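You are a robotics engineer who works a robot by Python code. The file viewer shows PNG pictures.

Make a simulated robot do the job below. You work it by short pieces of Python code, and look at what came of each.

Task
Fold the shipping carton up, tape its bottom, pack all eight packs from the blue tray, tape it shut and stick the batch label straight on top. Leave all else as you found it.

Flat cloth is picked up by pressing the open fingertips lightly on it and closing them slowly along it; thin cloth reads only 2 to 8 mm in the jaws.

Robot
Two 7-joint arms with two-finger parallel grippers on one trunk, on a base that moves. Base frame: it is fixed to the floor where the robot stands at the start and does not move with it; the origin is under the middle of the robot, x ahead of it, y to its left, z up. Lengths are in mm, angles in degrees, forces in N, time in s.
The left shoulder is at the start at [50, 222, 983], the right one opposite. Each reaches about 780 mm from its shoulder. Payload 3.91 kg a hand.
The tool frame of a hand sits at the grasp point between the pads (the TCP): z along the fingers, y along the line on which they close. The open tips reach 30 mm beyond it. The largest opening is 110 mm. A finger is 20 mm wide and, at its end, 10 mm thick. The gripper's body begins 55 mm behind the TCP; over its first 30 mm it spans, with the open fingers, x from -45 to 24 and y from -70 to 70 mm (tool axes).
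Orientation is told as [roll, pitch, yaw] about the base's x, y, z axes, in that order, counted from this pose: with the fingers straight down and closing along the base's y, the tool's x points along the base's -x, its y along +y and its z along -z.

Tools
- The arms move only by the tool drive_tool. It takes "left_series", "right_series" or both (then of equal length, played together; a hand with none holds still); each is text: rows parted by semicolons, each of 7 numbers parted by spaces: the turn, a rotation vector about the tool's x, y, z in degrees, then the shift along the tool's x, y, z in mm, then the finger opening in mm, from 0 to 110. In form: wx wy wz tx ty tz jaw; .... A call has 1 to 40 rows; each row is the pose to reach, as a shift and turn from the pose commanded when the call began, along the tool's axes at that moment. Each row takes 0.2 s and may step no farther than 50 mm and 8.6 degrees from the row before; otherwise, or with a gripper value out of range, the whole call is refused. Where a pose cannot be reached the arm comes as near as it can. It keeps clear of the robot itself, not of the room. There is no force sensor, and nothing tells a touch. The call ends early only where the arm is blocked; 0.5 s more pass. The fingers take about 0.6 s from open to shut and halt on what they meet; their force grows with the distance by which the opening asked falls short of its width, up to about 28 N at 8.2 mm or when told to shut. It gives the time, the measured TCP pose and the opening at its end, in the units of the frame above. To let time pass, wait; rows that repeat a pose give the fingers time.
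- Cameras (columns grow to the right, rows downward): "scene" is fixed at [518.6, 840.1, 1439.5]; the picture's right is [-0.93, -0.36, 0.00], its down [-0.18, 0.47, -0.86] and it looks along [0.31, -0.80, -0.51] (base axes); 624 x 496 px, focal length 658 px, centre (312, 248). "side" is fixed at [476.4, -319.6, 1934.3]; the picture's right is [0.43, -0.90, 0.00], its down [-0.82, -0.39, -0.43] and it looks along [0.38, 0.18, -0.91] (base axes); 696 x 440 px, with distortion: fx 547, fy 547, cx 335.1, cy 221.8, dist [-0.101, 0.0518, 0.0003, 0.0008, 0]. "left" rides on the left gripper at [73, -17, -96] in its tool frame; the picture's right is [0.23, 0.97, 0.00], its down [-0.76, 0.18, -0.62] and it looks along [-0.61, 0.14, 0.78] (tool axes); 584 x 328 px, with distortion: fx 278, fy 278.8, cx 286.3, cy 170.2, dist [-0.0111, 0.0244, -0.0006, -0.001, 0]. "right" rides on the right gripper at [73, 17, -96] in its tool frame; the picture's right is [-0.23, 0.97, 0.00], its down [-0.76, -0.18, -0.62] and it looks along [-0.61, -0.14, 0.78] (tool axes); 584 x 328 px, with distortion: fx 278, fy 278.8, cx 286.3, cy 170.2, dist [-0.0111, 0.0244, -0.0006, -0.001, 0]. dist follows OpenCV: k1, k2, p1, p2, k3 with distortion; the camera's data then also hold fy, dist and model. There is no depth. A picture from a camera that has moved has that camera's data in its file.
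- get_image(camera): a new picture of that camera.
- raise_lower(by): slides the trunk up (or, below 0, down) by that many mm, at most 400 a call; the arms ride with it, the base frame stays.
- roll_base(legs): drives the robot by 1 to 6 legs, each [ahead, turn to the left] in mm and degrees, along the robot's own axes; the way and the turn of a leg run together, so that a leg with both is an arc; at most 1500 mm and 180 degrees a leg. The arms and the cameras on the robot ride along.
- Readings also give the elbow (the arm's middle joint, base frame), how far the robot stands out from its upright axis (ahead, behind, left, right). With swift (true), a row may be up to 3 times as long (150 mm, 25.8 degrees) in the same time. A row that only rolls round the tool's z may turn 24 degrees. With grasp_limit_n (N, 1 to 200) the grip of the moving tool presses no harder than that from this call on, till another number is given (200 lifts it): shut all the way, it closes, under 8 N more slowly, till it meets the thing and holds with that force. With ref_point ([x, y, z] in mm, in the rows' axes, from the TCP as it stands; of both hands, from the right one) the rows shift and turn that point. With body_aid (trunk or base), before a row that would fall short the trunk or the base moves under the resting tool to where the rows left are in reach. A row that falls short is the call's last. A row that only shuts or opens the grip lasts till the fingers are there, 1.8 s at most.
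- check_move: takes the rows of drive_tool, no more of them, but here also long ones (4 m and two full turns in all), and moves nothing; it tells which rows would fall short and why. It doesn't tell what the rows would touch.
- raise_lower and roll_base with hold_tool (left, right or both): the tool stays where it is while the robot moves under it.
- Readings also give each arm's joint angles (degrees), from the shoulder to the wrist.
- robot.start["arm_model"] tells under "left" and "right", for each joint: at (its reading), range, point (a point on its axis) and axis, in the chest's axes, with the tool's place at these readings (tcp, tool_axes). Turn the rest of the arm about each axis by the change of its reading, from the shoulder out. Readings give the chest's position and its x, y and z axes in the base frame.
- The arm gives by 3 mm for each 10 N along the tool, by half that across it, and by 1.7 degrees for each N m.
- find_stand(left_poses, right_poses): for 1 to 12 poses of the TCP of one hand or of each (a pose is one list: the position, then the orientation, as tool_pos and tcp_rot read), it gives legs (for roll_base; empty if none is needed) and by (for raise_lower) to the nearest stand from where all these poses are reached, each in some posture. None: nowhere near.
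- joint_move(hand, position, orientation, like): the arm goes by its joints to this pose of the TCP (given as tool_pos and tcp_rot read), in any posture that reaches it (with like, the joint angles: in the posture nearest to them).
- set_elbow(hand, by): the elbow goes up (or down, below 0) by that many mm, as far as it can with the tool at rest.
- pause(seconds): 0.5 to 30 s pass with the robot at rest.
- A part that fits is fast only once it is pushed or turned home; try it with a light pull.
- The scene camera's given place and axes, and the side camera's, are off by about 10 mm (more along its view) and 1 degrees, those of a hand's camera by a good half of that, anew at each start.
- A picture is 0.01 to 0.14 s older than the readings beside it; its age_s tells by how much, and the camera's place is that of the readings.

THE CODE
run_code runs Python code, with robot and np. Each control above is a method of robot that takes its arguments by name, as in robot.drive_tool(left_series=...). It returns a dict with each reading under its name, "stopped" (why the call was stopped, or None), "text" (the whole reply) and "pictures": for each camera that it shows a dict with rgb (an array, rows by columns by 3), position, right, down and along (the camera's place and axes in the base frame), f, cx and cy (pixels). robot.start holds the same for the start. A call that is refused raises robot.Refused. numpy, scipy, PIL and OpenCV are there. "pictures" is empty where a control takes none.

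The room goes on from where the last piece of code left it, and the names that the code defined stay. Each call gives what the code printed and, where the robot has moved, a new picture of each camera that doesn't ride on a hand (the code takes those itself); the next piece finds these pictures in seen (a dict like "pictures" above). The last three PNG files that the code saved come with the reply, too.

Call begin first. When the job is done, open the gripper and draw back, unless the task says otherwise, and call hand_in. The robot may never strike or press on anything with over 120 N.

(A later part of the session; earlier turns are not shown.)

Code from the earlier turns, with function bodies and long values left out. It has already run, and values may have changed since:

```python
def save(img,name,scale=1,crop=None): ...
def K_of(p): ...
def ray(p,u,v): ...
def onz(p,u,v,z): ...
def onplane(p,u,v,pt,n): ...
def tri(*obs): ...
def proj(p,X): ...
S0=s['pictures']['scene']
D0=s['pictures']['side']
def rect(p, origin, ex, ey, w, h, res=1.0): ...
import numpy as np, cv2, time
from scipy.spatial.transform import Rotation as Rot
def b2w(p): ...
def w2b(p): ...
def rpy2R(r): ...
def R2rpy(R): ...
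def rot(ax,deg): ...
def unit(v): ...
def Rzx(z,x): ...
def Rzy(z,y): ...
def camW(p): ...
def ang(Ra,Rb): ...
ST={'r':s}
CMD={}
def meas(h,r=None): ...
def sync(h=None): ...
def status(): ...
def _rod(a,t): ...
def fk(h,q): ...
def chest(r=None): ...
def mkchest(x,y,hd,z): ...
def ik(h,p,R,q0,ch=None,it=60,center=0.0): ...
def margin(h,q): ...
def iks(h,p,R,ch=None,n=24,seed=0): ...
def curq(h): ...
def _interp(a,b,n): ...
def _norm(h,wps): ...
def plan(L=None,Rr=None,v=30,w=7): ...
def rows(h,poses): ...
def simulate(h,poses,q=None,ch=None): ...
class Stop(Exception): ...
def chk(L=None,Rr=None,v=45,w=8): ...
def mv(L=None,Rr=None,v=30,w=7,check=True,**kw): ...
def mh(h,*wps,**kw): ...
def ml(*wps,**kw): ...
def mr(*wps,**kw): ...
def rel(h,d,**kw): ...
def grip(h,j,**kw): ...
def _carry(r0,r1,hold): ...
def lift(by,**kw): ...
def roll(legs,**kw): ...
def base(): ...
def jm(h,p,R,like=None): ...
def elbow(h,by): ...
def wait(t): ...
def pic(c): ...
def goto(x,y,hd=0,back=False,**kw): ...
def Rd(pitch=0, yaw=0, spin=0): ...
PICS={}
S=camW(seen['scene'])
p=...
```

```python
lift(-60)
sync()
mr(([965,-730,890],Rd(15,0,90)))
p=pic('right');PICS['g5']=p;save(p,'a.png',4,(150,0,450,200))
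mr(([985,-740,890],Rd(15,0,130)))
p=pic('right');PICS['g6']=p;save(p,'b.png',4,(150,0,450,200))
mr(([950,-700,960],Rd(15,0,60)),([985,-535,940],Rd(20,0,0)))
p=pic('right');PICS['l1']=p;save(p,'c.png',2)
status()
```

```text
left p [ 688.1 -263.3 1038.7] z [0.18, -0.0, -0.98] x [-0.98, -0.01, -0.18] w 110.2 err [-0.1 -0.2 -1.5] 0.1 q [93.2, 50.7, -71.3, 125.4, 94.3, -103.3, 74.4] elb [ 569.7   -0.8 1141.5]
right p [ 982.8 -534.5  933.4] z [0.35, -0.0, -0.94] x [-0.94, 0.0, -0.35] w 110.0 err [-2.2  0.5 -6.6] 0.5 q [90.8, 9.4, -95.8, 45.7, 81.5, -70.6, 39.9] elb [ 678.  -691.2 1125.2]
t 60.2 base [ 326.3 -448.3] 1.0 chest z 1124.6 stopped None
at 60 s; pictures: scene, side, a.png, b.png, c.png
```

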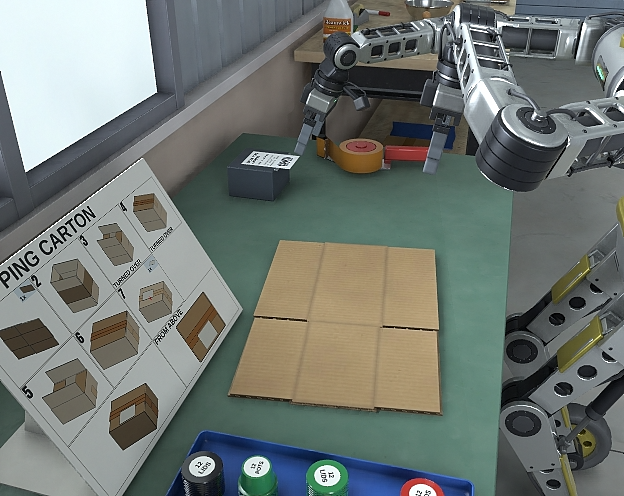

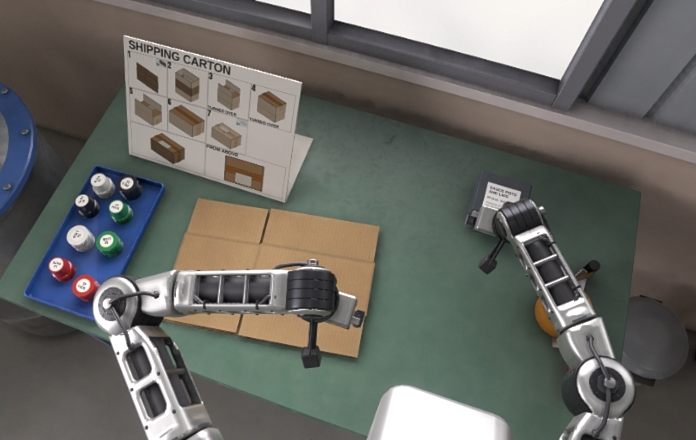

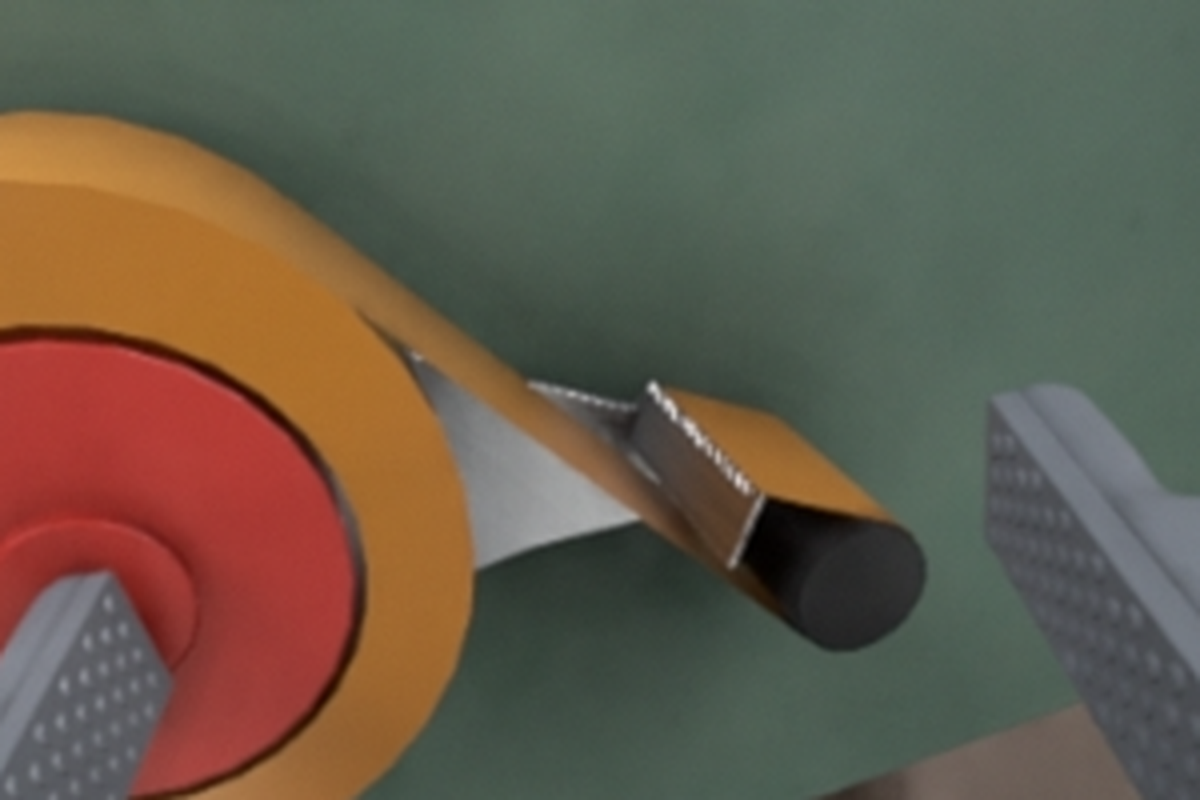

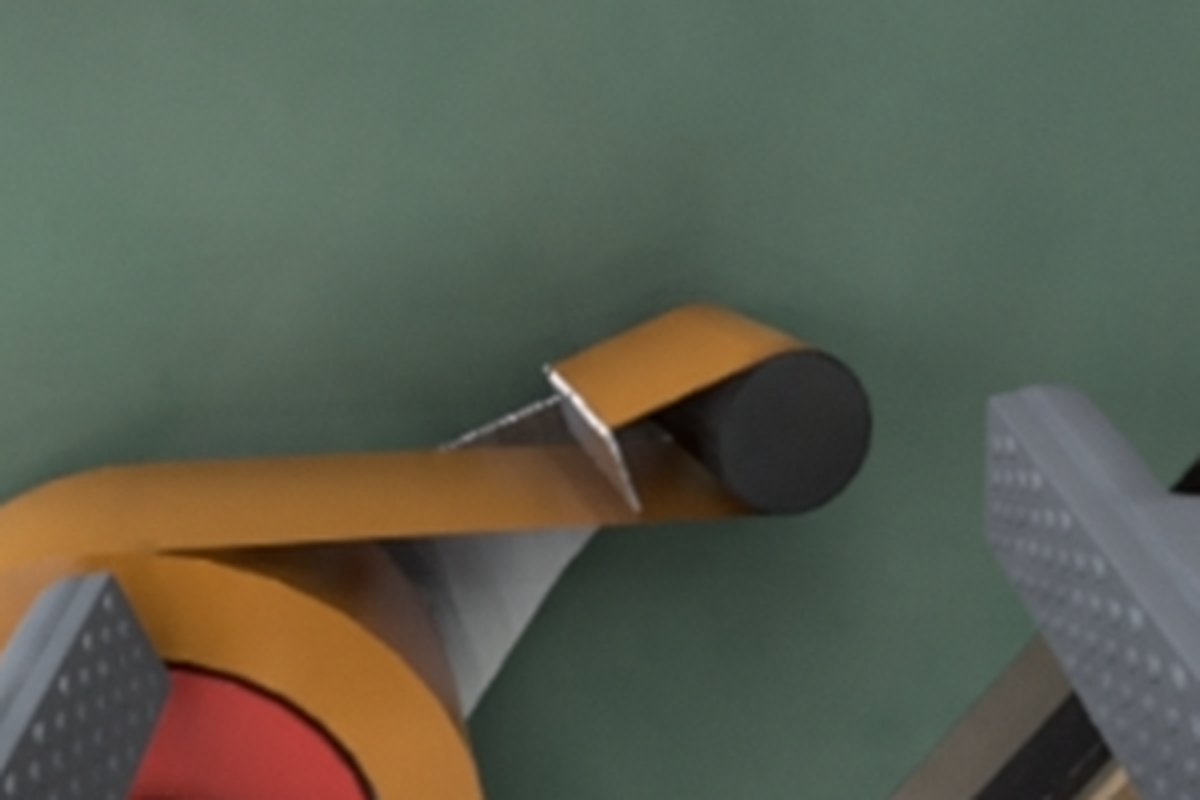

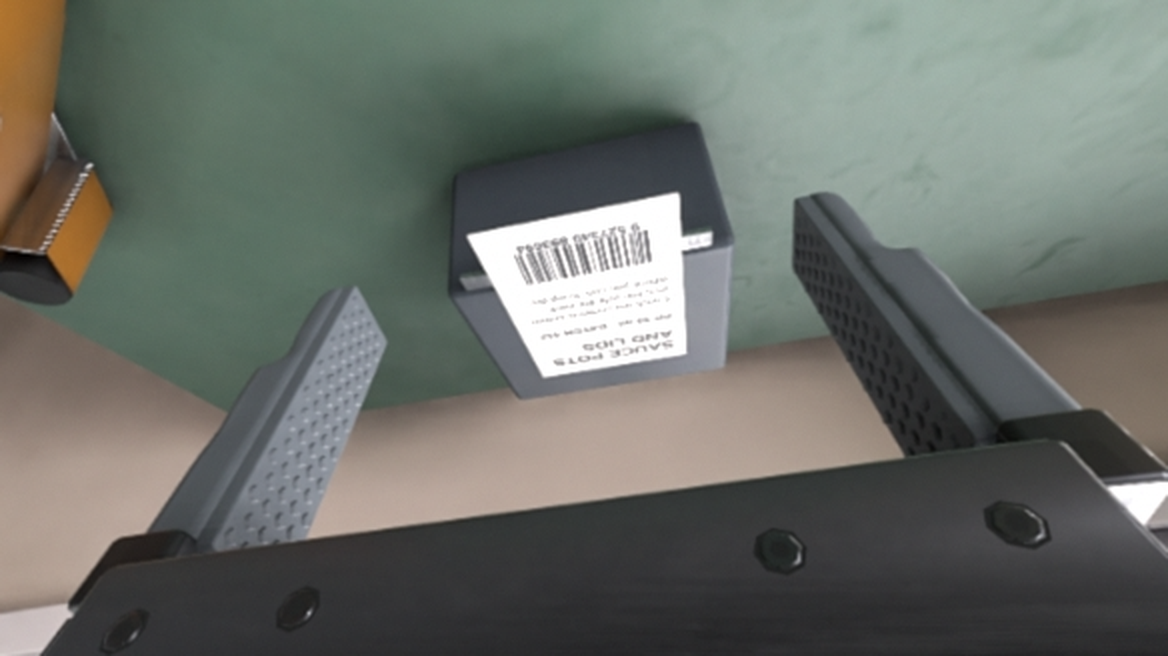

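```python
wait(1);status()
def hull(jaw):
    P=[]
    for sy in (-1,1):
        for x in (-10,10):
            P+=[[x,sy*jaw/2,30],[x,sy*(jaw/2+10),30],[x,sy*(jaw/2+20),-20],[x,sy*(jaw/2+22),-55]]
        for x in (-45,24):
            for z in (-55,-85): P+=[[x,sy*70,z]]
    P+=[[95,0,-96],[95,35,-96],[95,-35,-96],[73,17,-80],[73,-17,-80],[95,0,-120]]
    return np.array(P,float)
def lowest(p,R,jaw): 
    X=np.array(p)+hull(jaw)@R.T; return X[np.argmin(X[:,2])]
mr(([930,-600,1000],Rd(15,0,0)))
p=pic('right');PICS['l2']=p;save(p,'a.png',2)
status()
a=rect(PICS['g3'],[1060,-620,838],[0,-1,0],[-1,0,0],220,400,0.4)
b=rect(PICS['g4'],[1060,-620,838],[0,-1,0],[-1,0,0],220,400,0.4)
c=rect(PICS['g1'],[1060,-620,838],[0,-1,0],[-1,0,0],220,400,0.4)
save(np.hstack([a,b,c]),'b.png')
```

```text
left p [ 688.1 -263.2 1038.7] z [0.18, -0.0, -0.98] x [-0.98, -0.01, -0.18] w 110.2 err [-0.1 -0.1 -1.5] 0.1 q [93.2, 50.7, -71.3, 125.4, 94.3, -103.3, 74.4] elb [ 570.6   -0.4 1145.7]
right p [ 982.8 -534.8  933.4] z [0.35, -0.0, -0.94] x [-0.94, 0.01, -0.35] w 110.0 err [-2.2  0.2 -6.6] 0.6 q [90.9, 9.5, -95.8, 45.9, 81.5, -70.6, 40.1] elb [ 678.  -691.2 1125.2]
t 61.2 base [ 326.3 -448.3] 1.0 chest z 1124.6 stopped None
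left p [ 688.2 -263.1 1038.6] z [0.18, -0.0, -0.98] x [-0.98, -0.01, -0.18] w 110.2 err [ 0.   0.  -1.6] 0.1 q [92.6, 50.9, -71.6, 125.8, 93.6, -102.8, 74.4] elb [ 569.2   -1.9 1147.2]
right p [ 926.6 -599.9  991. ] z [0.27, 0.0, -0.96] x [-0.96, -0.0, -0.27] w 110.0 err [-3.4  0.1 -9. ] 0.7 q [97.3, 27.4, -93.6, 69.5, 85.4, -80.6, 43.6] elb [ 652.1 -780.9 1164.9]
t 62.4 base [ 326.3 -448.3] 1.0 chest z 1128.9 stopped None
at 62 s; pictures: scene, side, a.png, b.png
```

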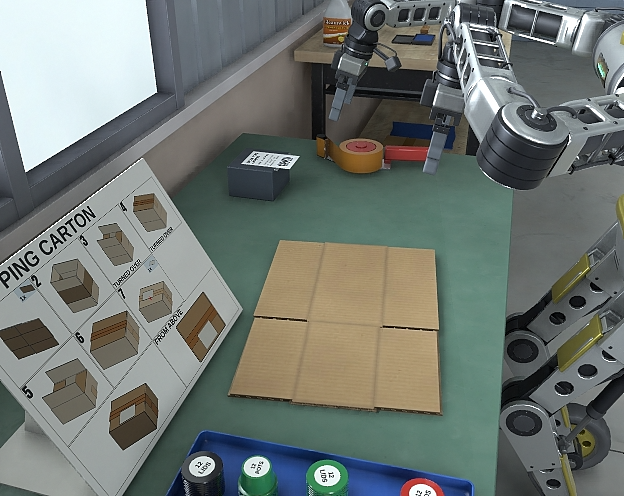

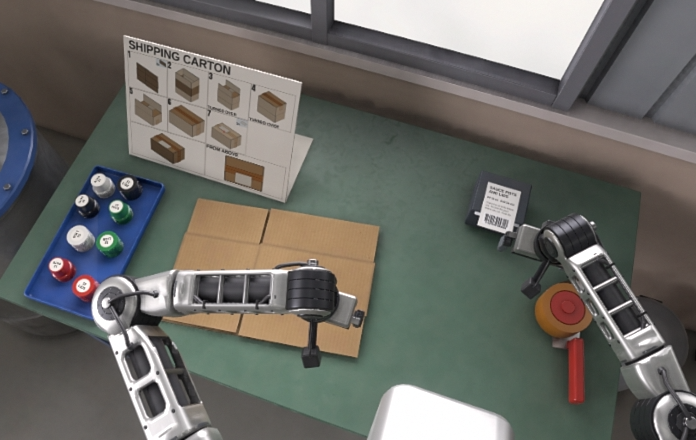

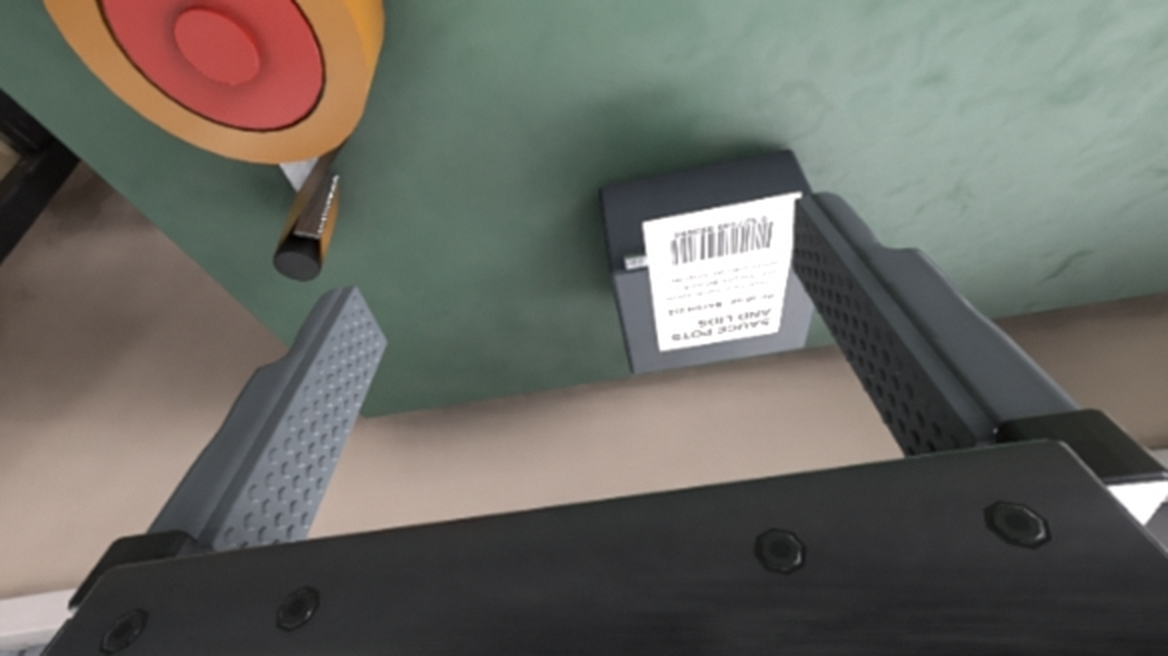

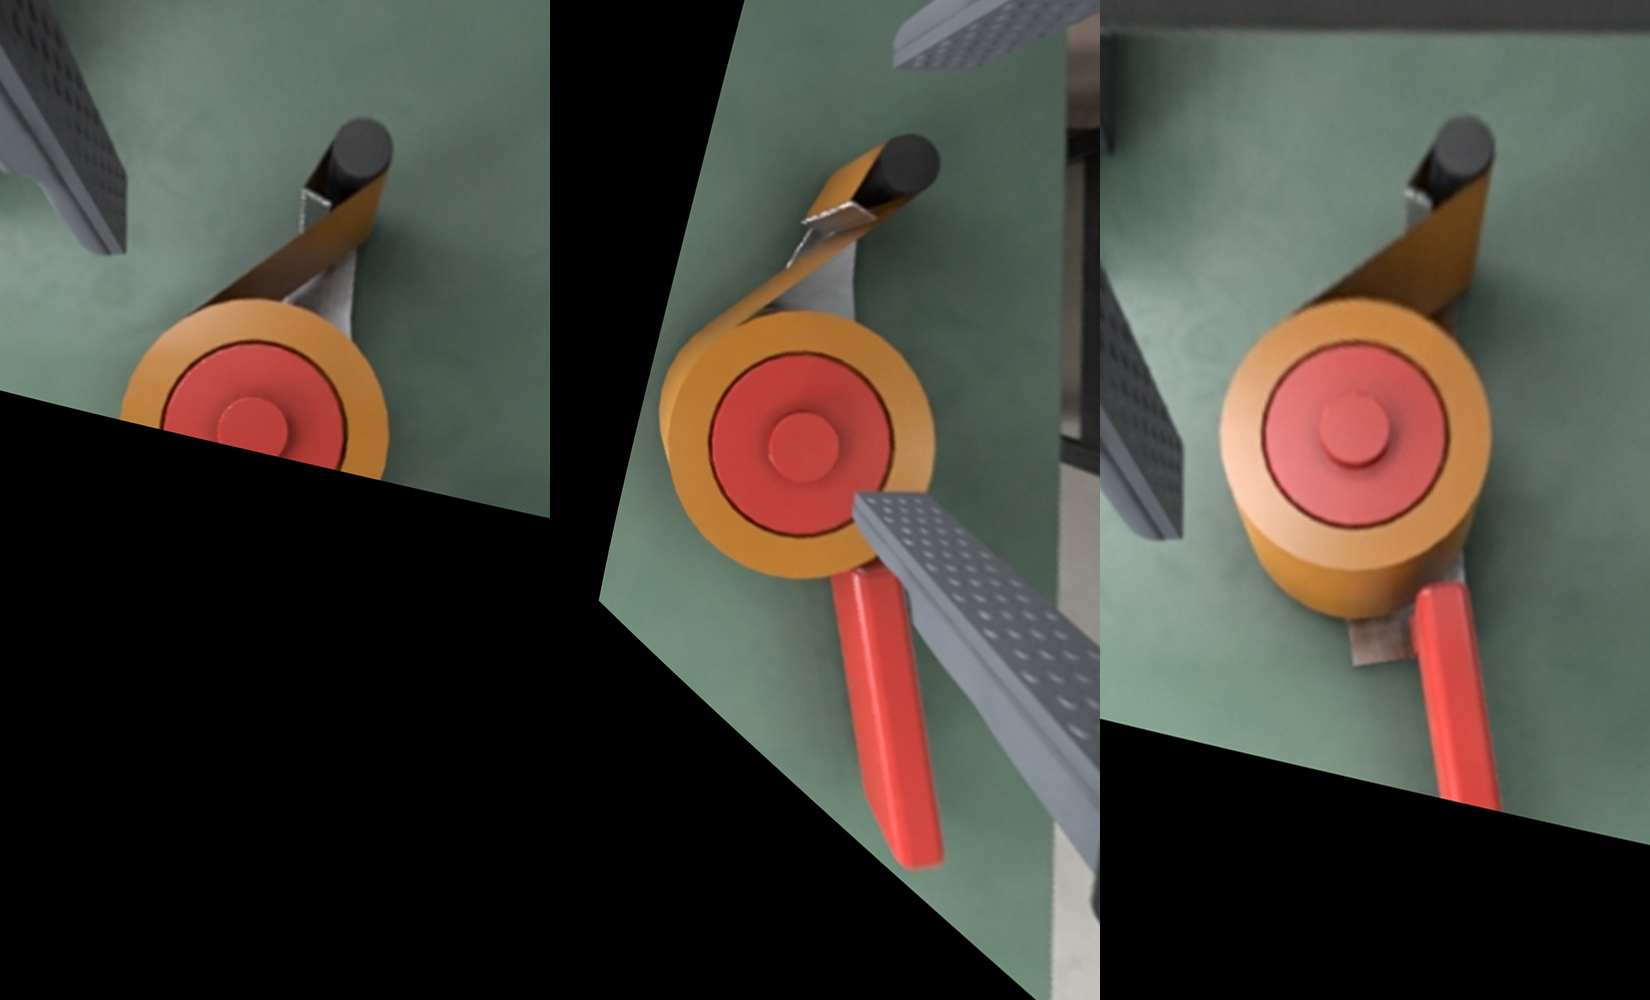

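```python
lib=r'''
def hull(jaw):
    P=[]
    for sy in (-1,1):
        for x in (-10,10):
            P+=[[x,sy*jaw/2,30],[x,sy*(jaw/2+10),30],[x,sy*(jaw/2+20),-20],[x,sy*(jaw/2+22),-55]]
        for x in (-45,24):
            for z in (-55,-85): P+=[[x,sy*70,z]]
    P+=[[95,0,-96],[95,35,-96],[95,-35,-96],[73,17,-80],[73,-17,-80],[95,0,-120]]
    return np.array(P,float)
def lowest(p,R,jaw): 
    X=np.array(p)+hull(jaw)@R.T; return X[np.argmin(X[:,2])]
def go(L=None,Rr=None,fine=True,tol=1.0,**kw):
    """free-air move: start from measured pose, correct the end error"""
    hs=[h for h,x in (('left',L),('right',Rr)) if x]
    for h in hs: sync(h)
    mv(L,Rr,**kw)
    if fine: fix(hs,tol)
def fix(hs,tol=1.0):
    if isinstance(hs,str): hs=[hs]
    T={h:CMD[h] for h in hs}
    bad=[h for h in hs if np.linalg.norm(meas(h)[0]-T[h][0])>tol or ang(meas(h)[1],T[h][1])>0.5]
    if bad:
        for h in bad: sync(h)
        mv([T['left']] if 'left' in bad else None,[T['right']] if 'right' in bad else None,check=False)
def gl(*w,**k): return go(L=list(w),**k)
def gr(*w,**k): return go(Rr=list(w),**k)
def gh(h,*w,**k): return (gl if h=='left' else gr)(*w,**k)
def rawpic(c):
    r=robot.get_image(camera=c);q=camW(r['pictures'][c]);q['name']=c;return q
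'''
open('lib2.py','w').write(lib);exec(lib)
CALP=[]
views=[([950,-600,1000],Rd(15,0,0)),([980,-540,970],Rd(25,0,0)),([970,-640,980],Rd(20,0,45)),([960,-600,980],Rd(20,0,90)),([970,-560,990],Rd(22,0,130)),([960,-620,990],Rd(15,0,-40)),([940,-640,980],Rd(10,0,-80)),([850,-620,1050],Rd(15,0,0))]
tiles=[]
for p_,R_ in views:
    try:
        gr((p_,R_),fine=False);q=rawpic('right');CALP.append(q);tiles.append(q['rgb']);print(lowest(p_,R_,110))
    except Stop as e: print(e)
while len(tiles)%2: tiles.append(tiles[0]*0)
save(np.vstack([np.hstack(tiles[i:i+2]) for i in range(0,len(tiles),2)]),'a.png')
status()
```

```text
[ 948.1 -655.   968.4]
[ 983.6 -595.   938.6]
[ 930.4 -678.9  933.7]
[ 909.2 -610.   929.6]
[ 929.1 -525.9  941.1]
[ 920.  -576.6  948.2]
[ 880.5 -638.6  939. ]
[ 848.1 -675.  1018.4]
left p [ 688.1 -263.3 1038.8] z [0.18, -0.0, -0.98] x [-0.98, -0.01, -0.18] w 110.2 err [-0.1 -0.2 -1.4] 0.1 q [94.2, 50.4, -70.7, 124.8, 95.5, -104.1, 74.3] elb [ 570.7   -0.8 1137.2]
right p [ 848.6 -619.1 1053.7] z [0.26, -0.0, -0.97] x [-0.96, 0.01, -0.26] w 110.0 err [-1.4  0.9  3.7] 0.6 q [106.5, 39.2, -90.9, 90.7, 90.7, -90.1, 53.0] elb [ 614.1 -835.4 1185.2]
t 79.2 base [ 326.3 -448.3] 1.0 chest z 1118.2 stopped None
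at 79 s; pictures: scene, side, a.png
```

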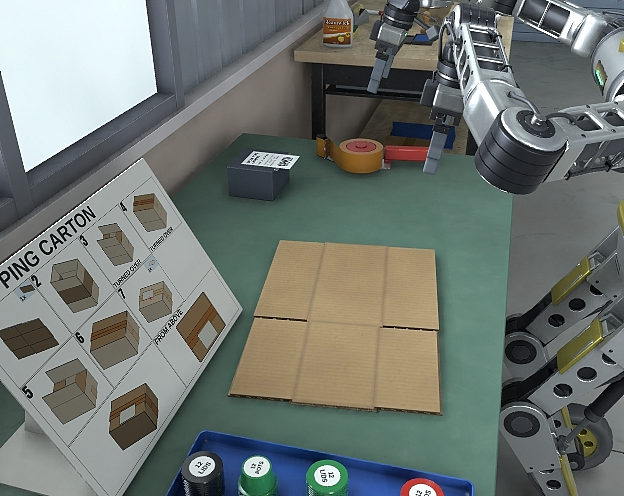

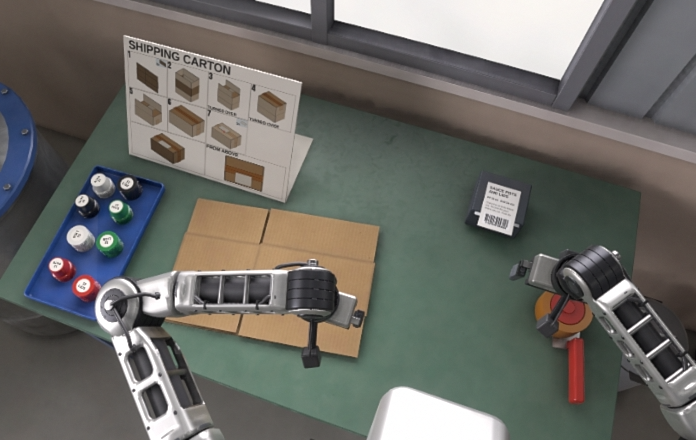

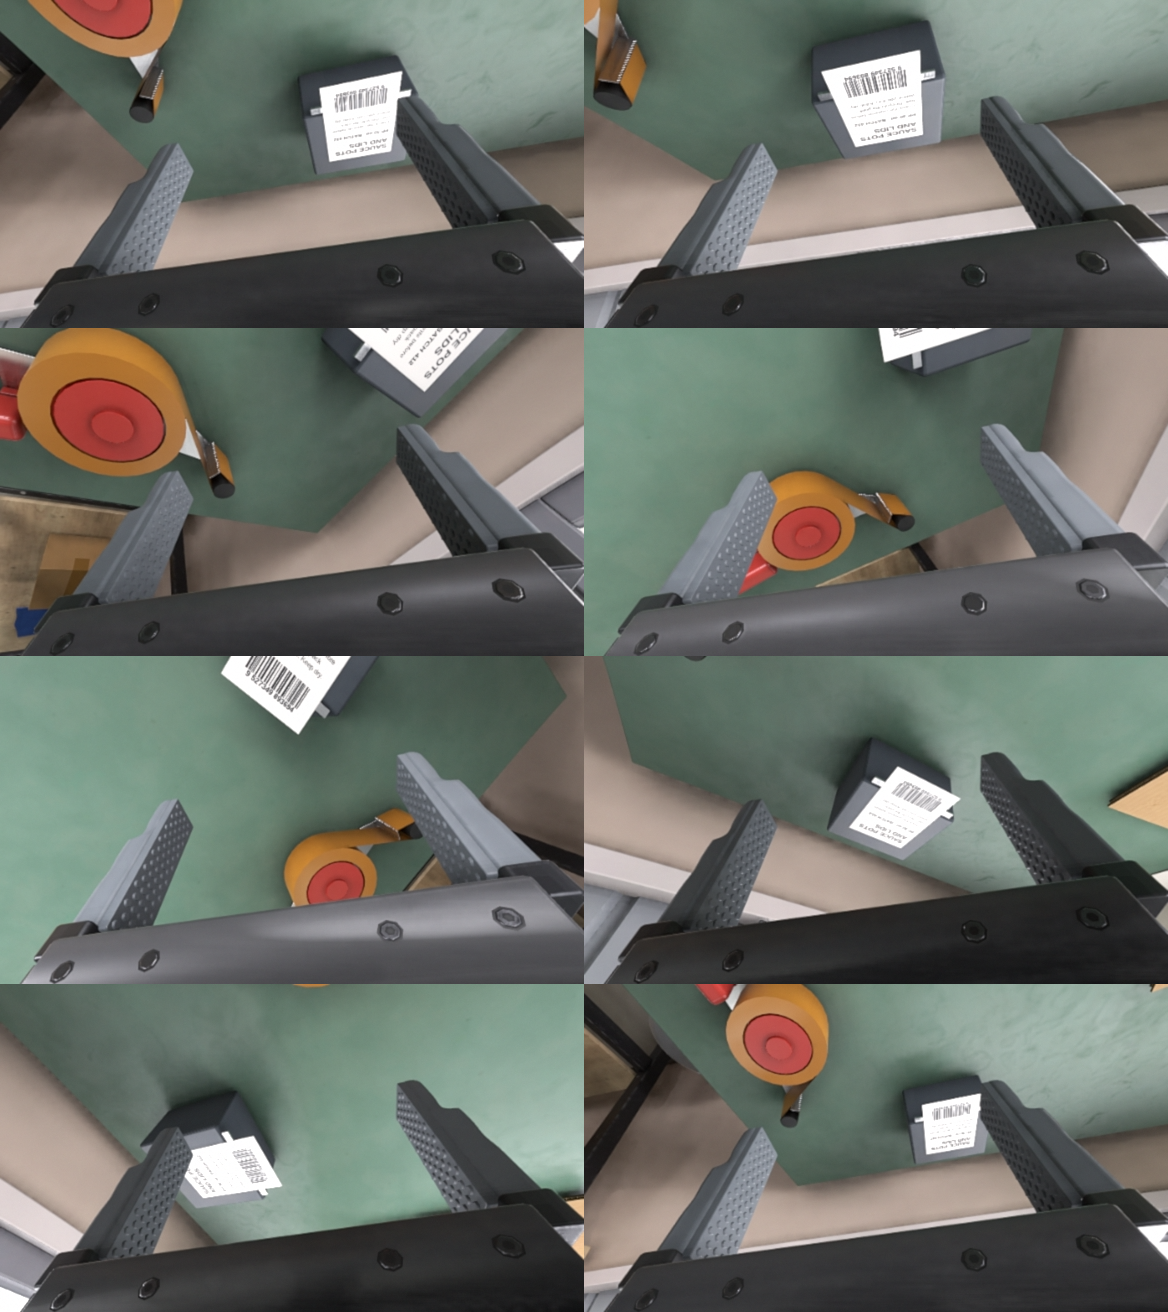

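```python
gr(([700,-720,1050],Rd(10,0,0)),fine=False)
views=[([700,-280,980],Rd(0,0,0)),([860,-230,1000],Rd(15,0,0)),([900,-330,1000],Rd(25,-30,0)),([780,-200,1000],Rd(0,0,90)),([760,-100,1000],Rd(0,0,60)),([760,-20,1000],Rd(0,0,-60)),([760,-250,980],Rd(0,0,-90)),([720,-60,1020],Rd(15,10,0))]
tiles=[]
for p_,R_ in views:
    try:
        gl((p_,R_),fine=False);q=rawpic('left');CALP.append(q);tiles.append(q['rgb']);print(len(CALP)-1,meas('left')[0]-CMD['left'][0],ang(meas('left')[1],CMD['left'][1]),ST['r']['chest position'])
    except Stop as e: print(e)
while len(tiles)%2: tiles.append(tiles[0]*0)
save(np.vstack([np.hstack(tiles[i:i+2]) for i in range(0,len(tiles),2)]),'a.png')
status()
```

```text
8 [ 0.5 -2.6 -0.6] 0.14142134726243194 [370.1, -409.5, 1113.5]
9 [-0.4  0.4  2. ] 0.3942433925216867 [370.1, -409.1, 1117.0]
10 [ 0.4  0.2 -0.2] 0.25865947136972833 [370.2, -409.2, 1114.1]
11 [-0.6  1.3 -2.6] 0.1414213472624348 [369.6, -408.7, 1119.3]
12 [-0.9 -0.7 -0.1] 0.4125641963674573 [369.4, -408.5, 1119.3]
13 [ 0.6 -0.   1.6] 3.359367422175769e-14 [370.8, -408.5, 1125.7]
14 [-1.6  0.3  1.1] 0.3162277298936304 [368.9, -409.1, 1127.4]
15 [ 1.  -0.8  0.2] 0.5380319612021625 [370.7, -409.7, 1129.6]
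left p [ 721.   -60.8 1020.2] z [0.26, 0.05, -0.96] x [-0.95, -0.17, -0.27] w 110.2 err [ 1.  -0.8  0.2] 0.5 q [83.1, 81.5, -67.8, 116.1, 85.1, -93.1, 42.5] elb [ 430.8   68.2 1130.6]
right p [ 701.1 -722.4 1049.5] z [0.17, -0.0, -0.99] x [-0.99, 0.0, -0.17] w 110.0 err [ 1.1 -2.4 -0.5] 0.1 q [109.7, 71.2, -89.4, 123.3, 98.1, -96.7, 53.6] elb [ 489.8 -942.1 1173.9]
t 98.4 base [ 326.3 -448.3] 1.0 chest z 1129.6 stopped None
at 98 s; pictures: scene, side, a.png
```

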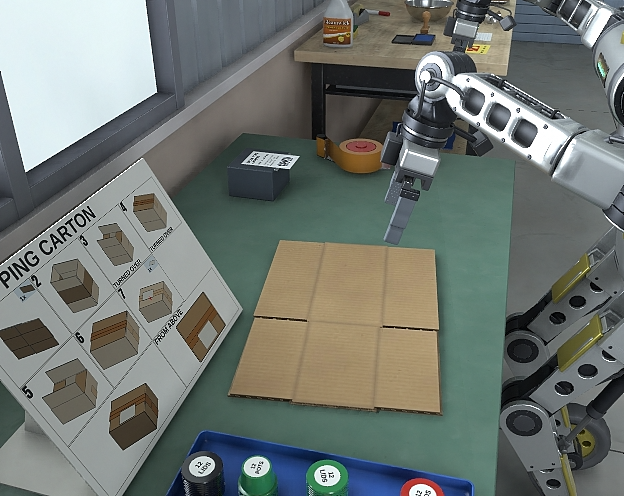

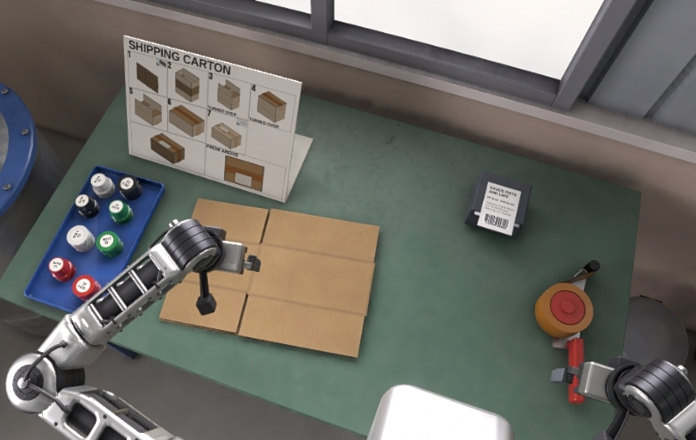

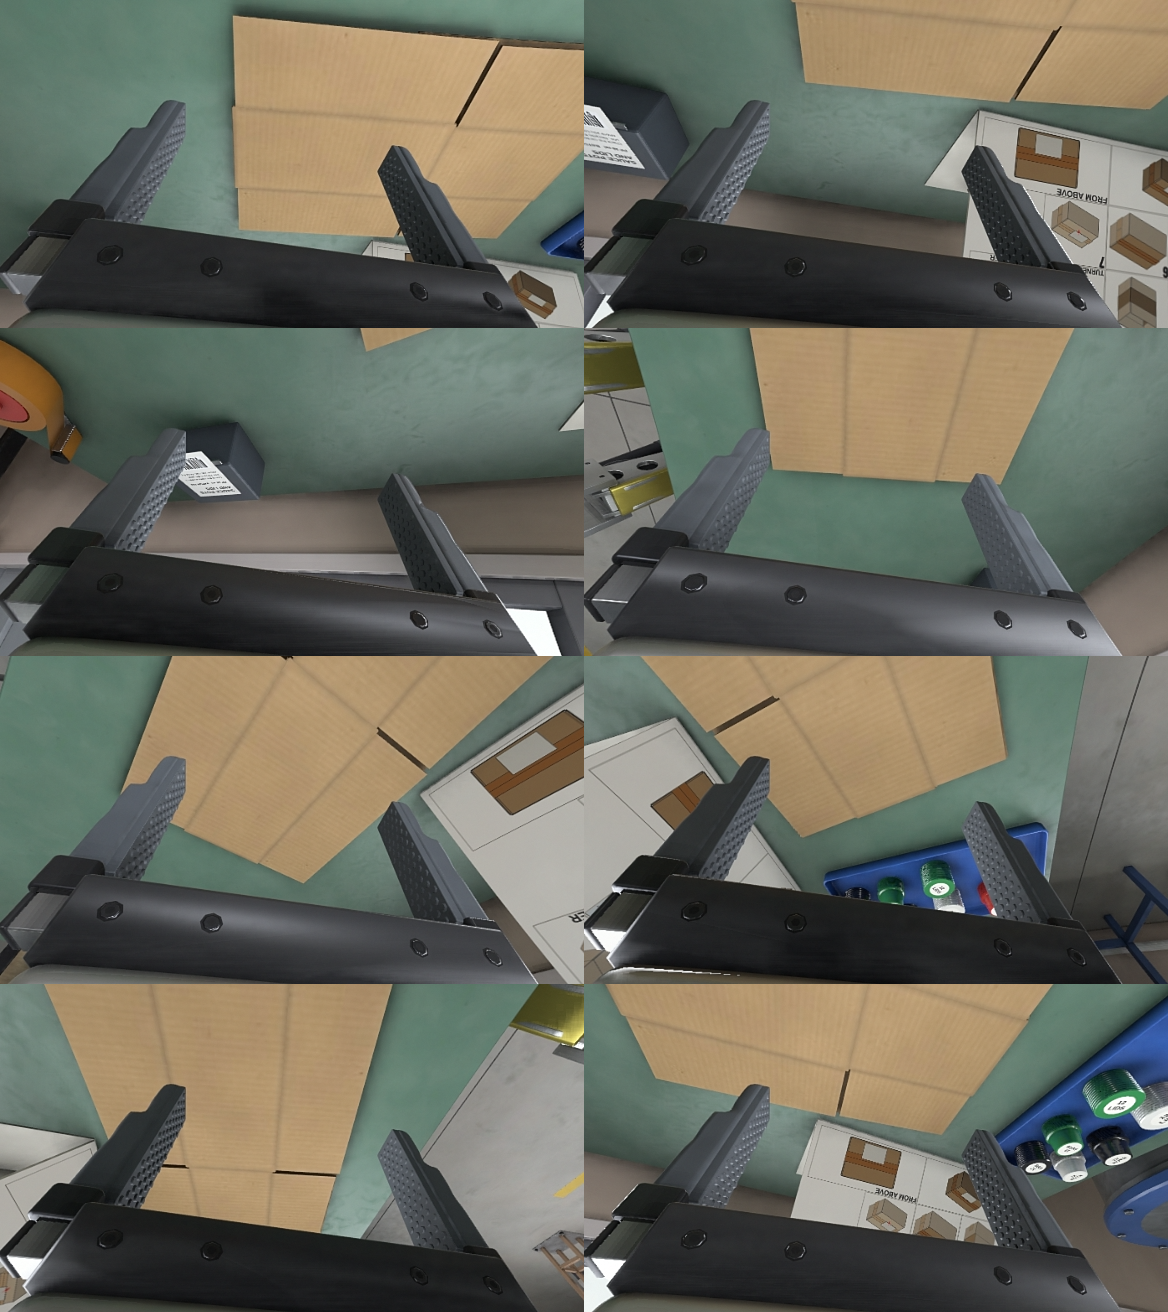

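```python
SW=camW(S0);SW['name']='scene';DW=camW(D0);DW['name']='side'
for k in PICS: PICS[k]['name']='left' if k[0] in 'btc' else 'right'
OBS=[]
def add(p,sub=True,**kw):
    g=cv2.cvtColor(np.asarray(p['rgb']).astype(np.uint8),cv2.COLOR_RGB2GRAY).astype(np.float32)
    for k,uv in kw.items():
        uv=np.array(uv,np.float32);u2=uv
        if sub and k not in('RO',) and 5<uv[0]<g.shape[1]-5 and 5<uv[1]<g.shape[0]-5:
            u2=cv2.cornerSubPix(g,uv.reshape(1,1,2).copy(),(4,4),(-1,-1),(3,40,0.01))[0,0]
            if np.linalg.norm(u2-uv)>2.2: u2=uv
        OBS.append((p,k,np.array(u2,float)))
C=CALP
add(C[0],A=(320,87),B=(402,71),C=(392,152),D=(330,162),RO=(142,114))
add(C[1],A=(237,70),B=(336,50),C=(338,136),D=(272,147))
add(C[2],D=(427,63),RO=(224,161),TC=(317,204))
add(C[3],A=(299,34),RO=(321,194))
add(C[4],A=(298,78),B=(221,18),TC=(567,41))
add(C[5],A=(313,111),B=(375,142),C=(310,193),D=(265,169),TC=(48,106),FR=(525,148))
add(C[6],A=(255,152),B=(282,202),C=(203,215))
add(C[7],A=(338,119),C=(390,165),D=(342,171),TC=(213,201),RO=(207,136))
add(PICS['l1'],A=(233,117),B=(339,96),C=(343,176),D=(271,188))
add(PICS['l2'],A=(321,110),C=(389,165),D=(330,175),RO=(148,131))
add(C[8],NR=(233,16),FR=(240,230),FL=(497,237),SN=(458,125))
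add(C[9],FR=(221,81),FL=(566,109),BR=(395,111),BF=(341,186),D=(9,166),C=(62,172),SF=(475,27))
add(C[10],FR=(367,23),C=(241,166),D=(200,168),BF=(560,102))
add(C[11],FR=(417,156))
add(C[12],FR=(304,227),BR=(421,138),SF=(378,74),NR=(121,134))
add(C[13],FL=(218,181),NL=(421,102),BR=(91,62),SF=(193,42))
add(C[14],SN=(276,187),BR=(95,156))
add(C[15],FR=(70,93),FL=(362,149),BR=(234,137),SF=(263,86))
add(PICS['b2'],FL=(348,62),BR=(141,51))
add(PICS['c2'],NL=(500,163),SN=(270,196))
add(PICS['c1'],FL=(471,193))
add(SW,NL=(441,412),FL=(229,394),FR=(280,240),NR=(435,250),BR=(243,309),TC=(243,133),SN=(383,326),SF=(307,320),A=(299.5,156),B=(290.5,168.5),C=(241,163.5),D=(252.5,151))
add(DW,NL=(160,319),FL=(198,199),FR=(380,226),NR=(358,356),TC=(640,193),BR=(285,202),BF=(313,139),D=(521,191),C=(487.7,181.4),B=(476.8,224.6),A=(512,235.4),SN=(246.5,293),SF=(261,243))
from scipy.optimize import least_squares
names=sorted({o[1] for o in OBS});cams=['left','right','scene','side']
def corr(p,d):
    B=np.stack([p['right'],p['down'],p['along']],1);u,_,vt=np.linalg.svd(B);B=u@vt
    B2=B@Rot.from_rotvec(np.radians(d[3:])).as_matrix()
    q=dict(p);q['position']=np.array(p['position'])+B@d[:3];q['right'],q['down'],q['along']=B2.T;return q
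X0={n:tri(*[(o[0],*o[2]) for o in OBS if o[1]==n])[0] for n in names}
def res(x):
    d={c:x[6*i:6*i+6] for i,c in enumerate(cams)};X={n:x[24+3*i:27+3*i] for i,n in enumerate(names)};r=[]
    for p,n,uv in OBS: r+=list((proj(corr(p,d[p['name']]),X[n])[0]-uv)/0.8)
    for c in cams: r+=list(d[c]/(np.array([4,4,4,.5,.5,.5]) if c in('left','right') else np.array([10,10,15,1,1,1])))
    return np.array(r)
sol=least_squares(res,np.r_[np.zeros(24),np.concatenate([X0[n] for n in names])],loss='soft_l1')
x=sol.x;DCAL={c:x[6*i:6*i+6] for i,c in enumerate(cams)};PTS={n:x[24+3*i:27+3*i] for i,n in enumerate(names)}
for c in cams: print(c,np.round(DCAL[c],2).tolist())
for n in names: print(n,PTS[n])
r=res(x)[:2*len(OBS)].reshape(-1,2)*0.8
print('rms',np.sqrt((r**2).mean()));print([(OBS[i][0]['name'],OBS[i][1],r[i].round(1).tolist()) for i in np.where(np.abs(r).max(1)>1.6)[0]])
cov=np.linalg.inv(sol.jac.T@sol.jac);print(np.round(np.sqrt(np.diag(cov))[:24],2).tolist())
for a,b in [('A','B'),('B','C'),('C','D'),('A','D'),('NL','NR'),('FL','FR'),('NL','FL'),('NR','FR'),('SN','SF')]: print(a,b,np.linalg.norm(PTS[a]-PTS[b]).round(1))
```

```text
left [-0.44, -6.79, -7.38, -0.69, -0.05, 0.22]
right [0.02, -4.71, 1.27, -0.08, 0.29, 0.13]
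scene [-0.73, 1.11, 0.99, -0.01, -0.6, 0.28]
side [0.23, -3.57, 5.93, 0.25, 0.38, 0.49]
A [1023.5 -577.2  853. ]
B [1024.6 -500.3  853.3]
BF [1169.2  -65.3  777.2]
BR [972.8 -64.6 782.5]
C [1141.7 -502.1  852.9]
D [1141.3 -578.8  851.9]
FL [917.  136.7 782.4]
FR [ 980.7 -294.   791.6]
NL [622.7  94.1 784.8]
NR [ 680.1 -336.9  784.6]
RO [1022.1 -770.   830.2]
SF [853.2 -51.  791.2]
SN [733.4 -68.3 791. ]
TC [1284.1 -882.8  774.5]
rms 1.434615197654275
[('right', 'D', [-3.1, -0.2]), ('right', 'A', [-0.4, 2.0]), ('right', 'C', [5.5, 0.3]), ('right', 'D', [-0.7, 1.6]), ('right', 'FR', [-0.4, 2.5]), ('right', 'C', [-0.3, -2.9]), ('right', 'RO', [-2.0, 0.6]), ('left', 'D', [-11.6, -8.6]), ('left', 'C', [-0.8, -4.1]), ('left', 'NR', [-0.2, 6.5]), ('left', 'FL', [1.9, -0.3]), ('left', 'FL', [-4.0, 0.9]), ('left', 'SF', [2.0, 0.3]), ('scene', 'NR', [-0.2, 2.2])]
[1.18, 1.77, 0.92, 0.21, 0.15, 0.1, 0.69, 1.38, 1.42, 0.16, 0.15, 0.2, 5.22, 3.99, 4.16, 0.18, 0.24, 0.3, 6.06, 8.39, 2.59, 0.39, 0.27, 0.12]
A B 76.9
B C 117.0
C D 76.7
A D 117.8
NL NR 434.8
FL FR 435.5
NL FL 297.4
NR FR 303.7
SN SF 121.1
at 98 s; pictures: none, as the robot has not moved
```

```python
r=res(x)[:2*len(OBS)].reshape(-1,2)*0.8
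OBS=[o for o,rr in zip(OBS,r) if np.abs(rr).max()<2.3]
sol=least_squares(res,x,loss='soft_l1');x=sol.x
DCAL={c:x[6*i:6*i+6] for i,c in enumerate(cams)};PTS={n:x[24+3*i:27+3*i] for i,n in enumerate(names)}
for c in cams: print(c,np.round(DCAL[c],2).tolist())
for n in names: print(n,PTS[n])
r=res(x)[:2*len(OBS)].reshape(-1,2)*0.8;print('rms',np.sqrt((r**2).mean()))
def cal(p): 
    q=corr(p,DCAL[p['name']]);return q
def pic(c): return cal(rawpic(c))
def draw(p,segs=(),pts=(),scale=2,crop=None,col=(255,0,255)):
    im=np.asarray(p['rgb']).astype(np.uint8);x0=y0=0
    if crop: x0,y0=crop[:2];im=im[crop[1]:crop[3],crop[0]:crop[2]]
    im=cv2.resize(im,None,fx=scale,fy=scale,interpolation=cv2.INTER_CUBIC)
    f=lambda X:((proj(p,X)-[x0,y0]+0.5)*scale-0.5)
    for sg in segs:
        sg=np.array(sg,float);sg=np.concatenate([np.linspace(sg[i],sg[i+1],6) for i in range(len(sg)-1)])
        sg=sg[(sg-p['position'])@p['along']>20]
        if len(sg)>1:
            uv=f(sg);ok=np.abs(uv).max(1)<5000
            if ok.sum()>1: cv2.polylines(im,[(uv[ok]*8).astype(np.int32)],False,col,1,cv2.LINE_AA,3)
    for X in pts:
        u=f(X)[0];cv2.drawMarker(im,(int(round(u[0])),int(round(u[1]))),(0,255,255),cv2.MARKER_CROSS,11,1)
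    return im
def fingers(h,pR=None,w=None):
    p,R=pR or meas(h);w=ST['r'][h+'_width'] if w is None else w;out=[]
    for sy in(-1,1):
        out.append(p+np.array([[10,sy*w/2,-30],[10,sy*w/2,30],[-10,sy*w/2,30],[-10,sy*w/2,-30]])@R.T)
        out.append(p+np.array([[10,sy*w/2,30],[10,sy*(w/2+10),30],[10,sy*(w/2+10),10]])@R.T)
    return out
for h,n in(('left','a.png'),('right','b.png')):
    q=pic(h);save(draw(q,fingers(h),scale=3,crop=(80,70,520,270)),n)
q=pic('scene');q2=pic('side')
save(np.hstack([draw(q,fingers('left'),scale=6,crop=(360,160,460,260)),draw(q2,fingers('left')+fingers('right'),scale=6,crop=(520,330,620,430))]),'c.png')
```

```text
left [-1.56, -4.85, -7.26, -0.49, 0.16, 0.19]
right [-0.21, -4.75, 1.04, -0.09, 0.39, -0.0]
scene [-3.54, 0.4, 1.49, 0.0, -0.45, 0.08]
side [1.15, -3.66, 6.32, 0.25, 0.32, 0.53]
A [1023.4 -577.1  853.2]
B [1024.3 -500.2  853.4]
BF [1168.1  -64.8  778.2]
BR [972.3 -64.2 783.5]
C [1140.  -501.8  853.6]
D [1139.2 -578.7  852.9]
FL [916.5 136.5 783.8]
FR [ 981.4 -293.8  792. ]
NL [622.8  93.7 786.2]
NR [ 679.7 -336.5  791.7]
RO [1022.5 -770.   830.4]
SF [853.1 -50.8 792.4]
SN [733.2 -68.4 792.1]
TC [1284.  -881.5  775.7]
rms 0.548997653328233
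at 98 s; pictures: a.png, b.png, c.png
```

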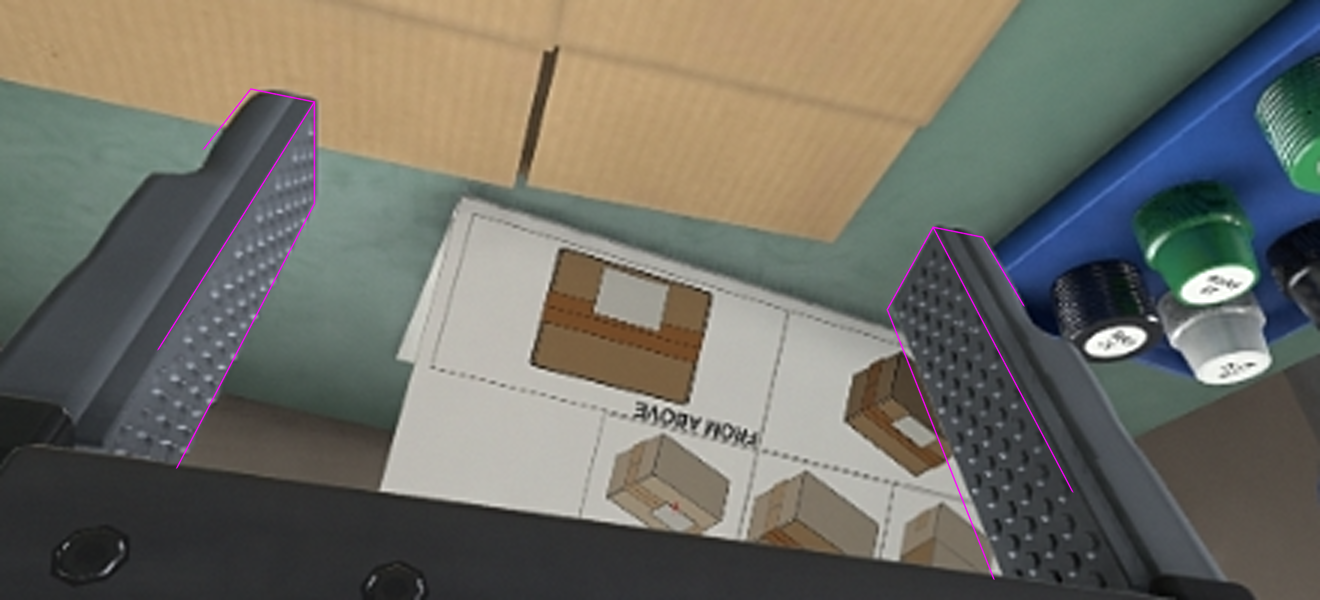

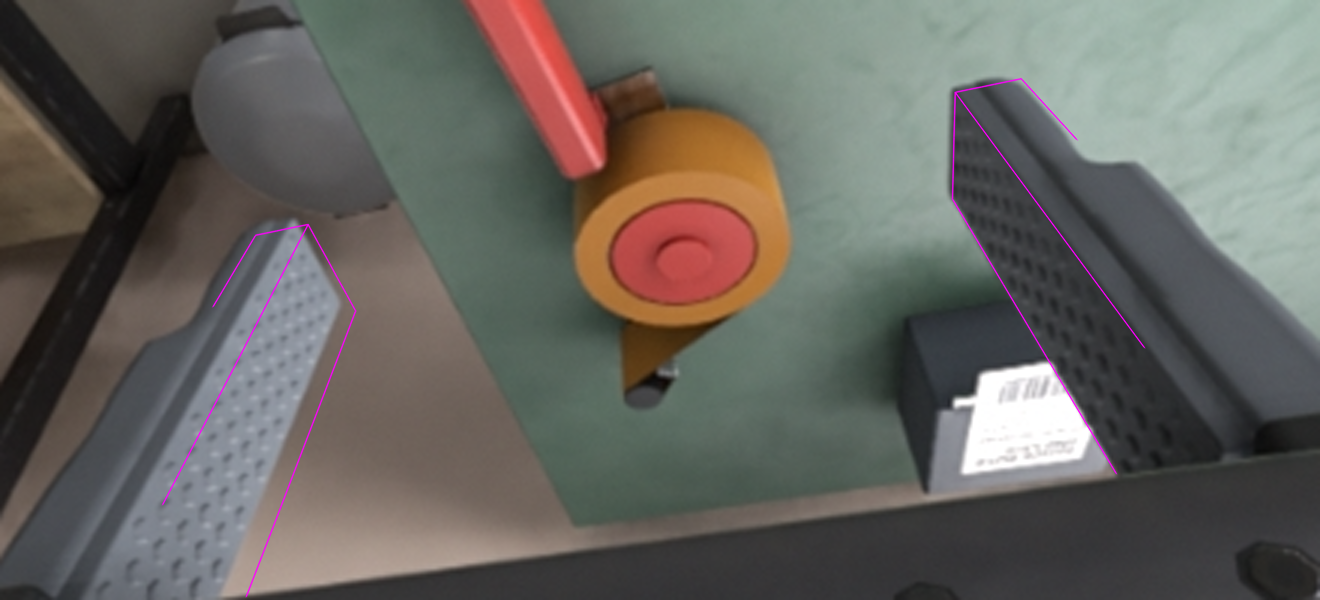

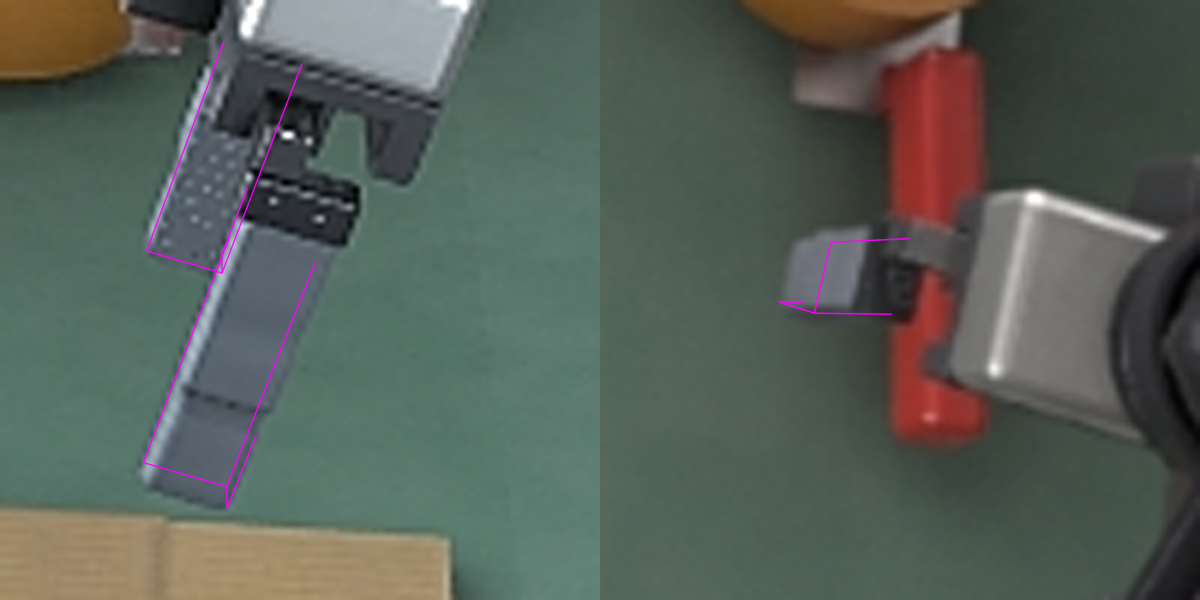

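```python
TIP=[]
for h,uvs in (('left',[(315,101),(315,202),(934,228),(888,310)]),('right',[(297,221),(342,303),(952,90),(951,196)])):
    q=rawpic(h);p,R=meas(h)
    for T,uv in zip([[10,-55,30],[-10,-55,30],[10,55,30],[-10,55,30]],uvs):
        TIP.append((q,p+R@np.array(T,float),(np.array(uv)+0.5)/3-0.5+[80,70]))
def res2(x):
    r=list(res(x))
    for q,X,uv in TIP:
        i=cams.index(q['name']);r+=list((proj(corr(q,x[6*i:6*i+6]),X)[0]-uv)/0.7)
    return np.array(r)
sol=least_squares(res2,x,loss='soft_l1');x=sol.x
DCAL={c:x[6*i:6*i+6] for i,c in enumerate(cams)};PTS={n:x[24+3*i:27+3*i] for i,n in enumerate(names)}
for c in cams: print(c,np.round(DCAL[c],2).tolist())
for n in names: print(n,PTS[n])
r=res2(x);print('rms',np.sqrt(((r[:2*len(OBS)]*0.8)**2).mean()),r[-16:]*0.7)
Sc=cal(SW);Dc=cal(DW)
for uv in [(0,298),(200,378),(350,432),(613,435),(640,193),(305,93)]: print(uv,onz(Dc,*uv,777))
for uv in [(497,490),(515,160),(243,133)]: print(uv,onz(Sc,*uv,777))
zz=832
a=rect(cal(PICS['g3']),[1060,-620,zz],[0,-1,0],[-1,0,0],220,400,0.4)
b=rect(cal(PICS['g4']),[1060,-620,zz],[0,-1,0],[-1,0,0],220,400,0.4)
c=rect(cal(PICS['g1']),[1060,-620,zz],[0,-1,0],[-1,0,0],220,400,0.4)
save(np.hstack([a,b,c]),'b.png')
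```

```text
left [-1.82, -4.81, -7.01, -0.46, 0.19, 0.18]
right [0.67, -4.11, 1.75, 0.02, 0.32, -0.16]
scene [-4.16, 0.84, 1.54, 0.03, -0.42, 0.06]
side [2.17, -3.92, 6.78, 0.24, 0.28, 0.52]
A [1023.1 -577.   854. ]
B [1024.  -500.5  854.2]
BF [1168.1  -64.8  777.9]
BR [972.3 -64.2 783.4]
C [1139.5 -501.6  853.8]
D [1138.8 -578.3  853.1]
FL [916.5 136.4 783.7]
FR [ 981.5 -293.9  791.7]
NL [622.9  93.6 786.1]
NR [ 679.7 -336.6  791.9]
RO [1022.9 -769.5  830.9]
SF [853.2 -50.9 792.2]
SN [733.2 -68.6 792. ]
TC [1283.9 -880.9  775.6]
rms 0.5881087983064394 [ 0.1  0.1  0.   0.4 -0.1 -0.4 -0.1 -0.2  1.9 -0.1  2.9  1.7  0.2 -0.3 -0.3  0.2]
(0, 298) [542.7 464.  777. ]
(200, 378) [535.2 -41.8 777. ]
(350, 432) [ 535.2 -369.8  777. ]
(613, 435) [ 693.1 -879.1  777. ]
(640, 193) [1280.5 -878.6  777. ]
(305, 93) [1297.6    3.   777. ]
(497, 490) [540.9 198.3 777. ]
(515, 160) [ 535.1 -872.   777. ]
(243, 133) [1280.5 -874.5  777. ]
at 98 s; pictures: b.png
```

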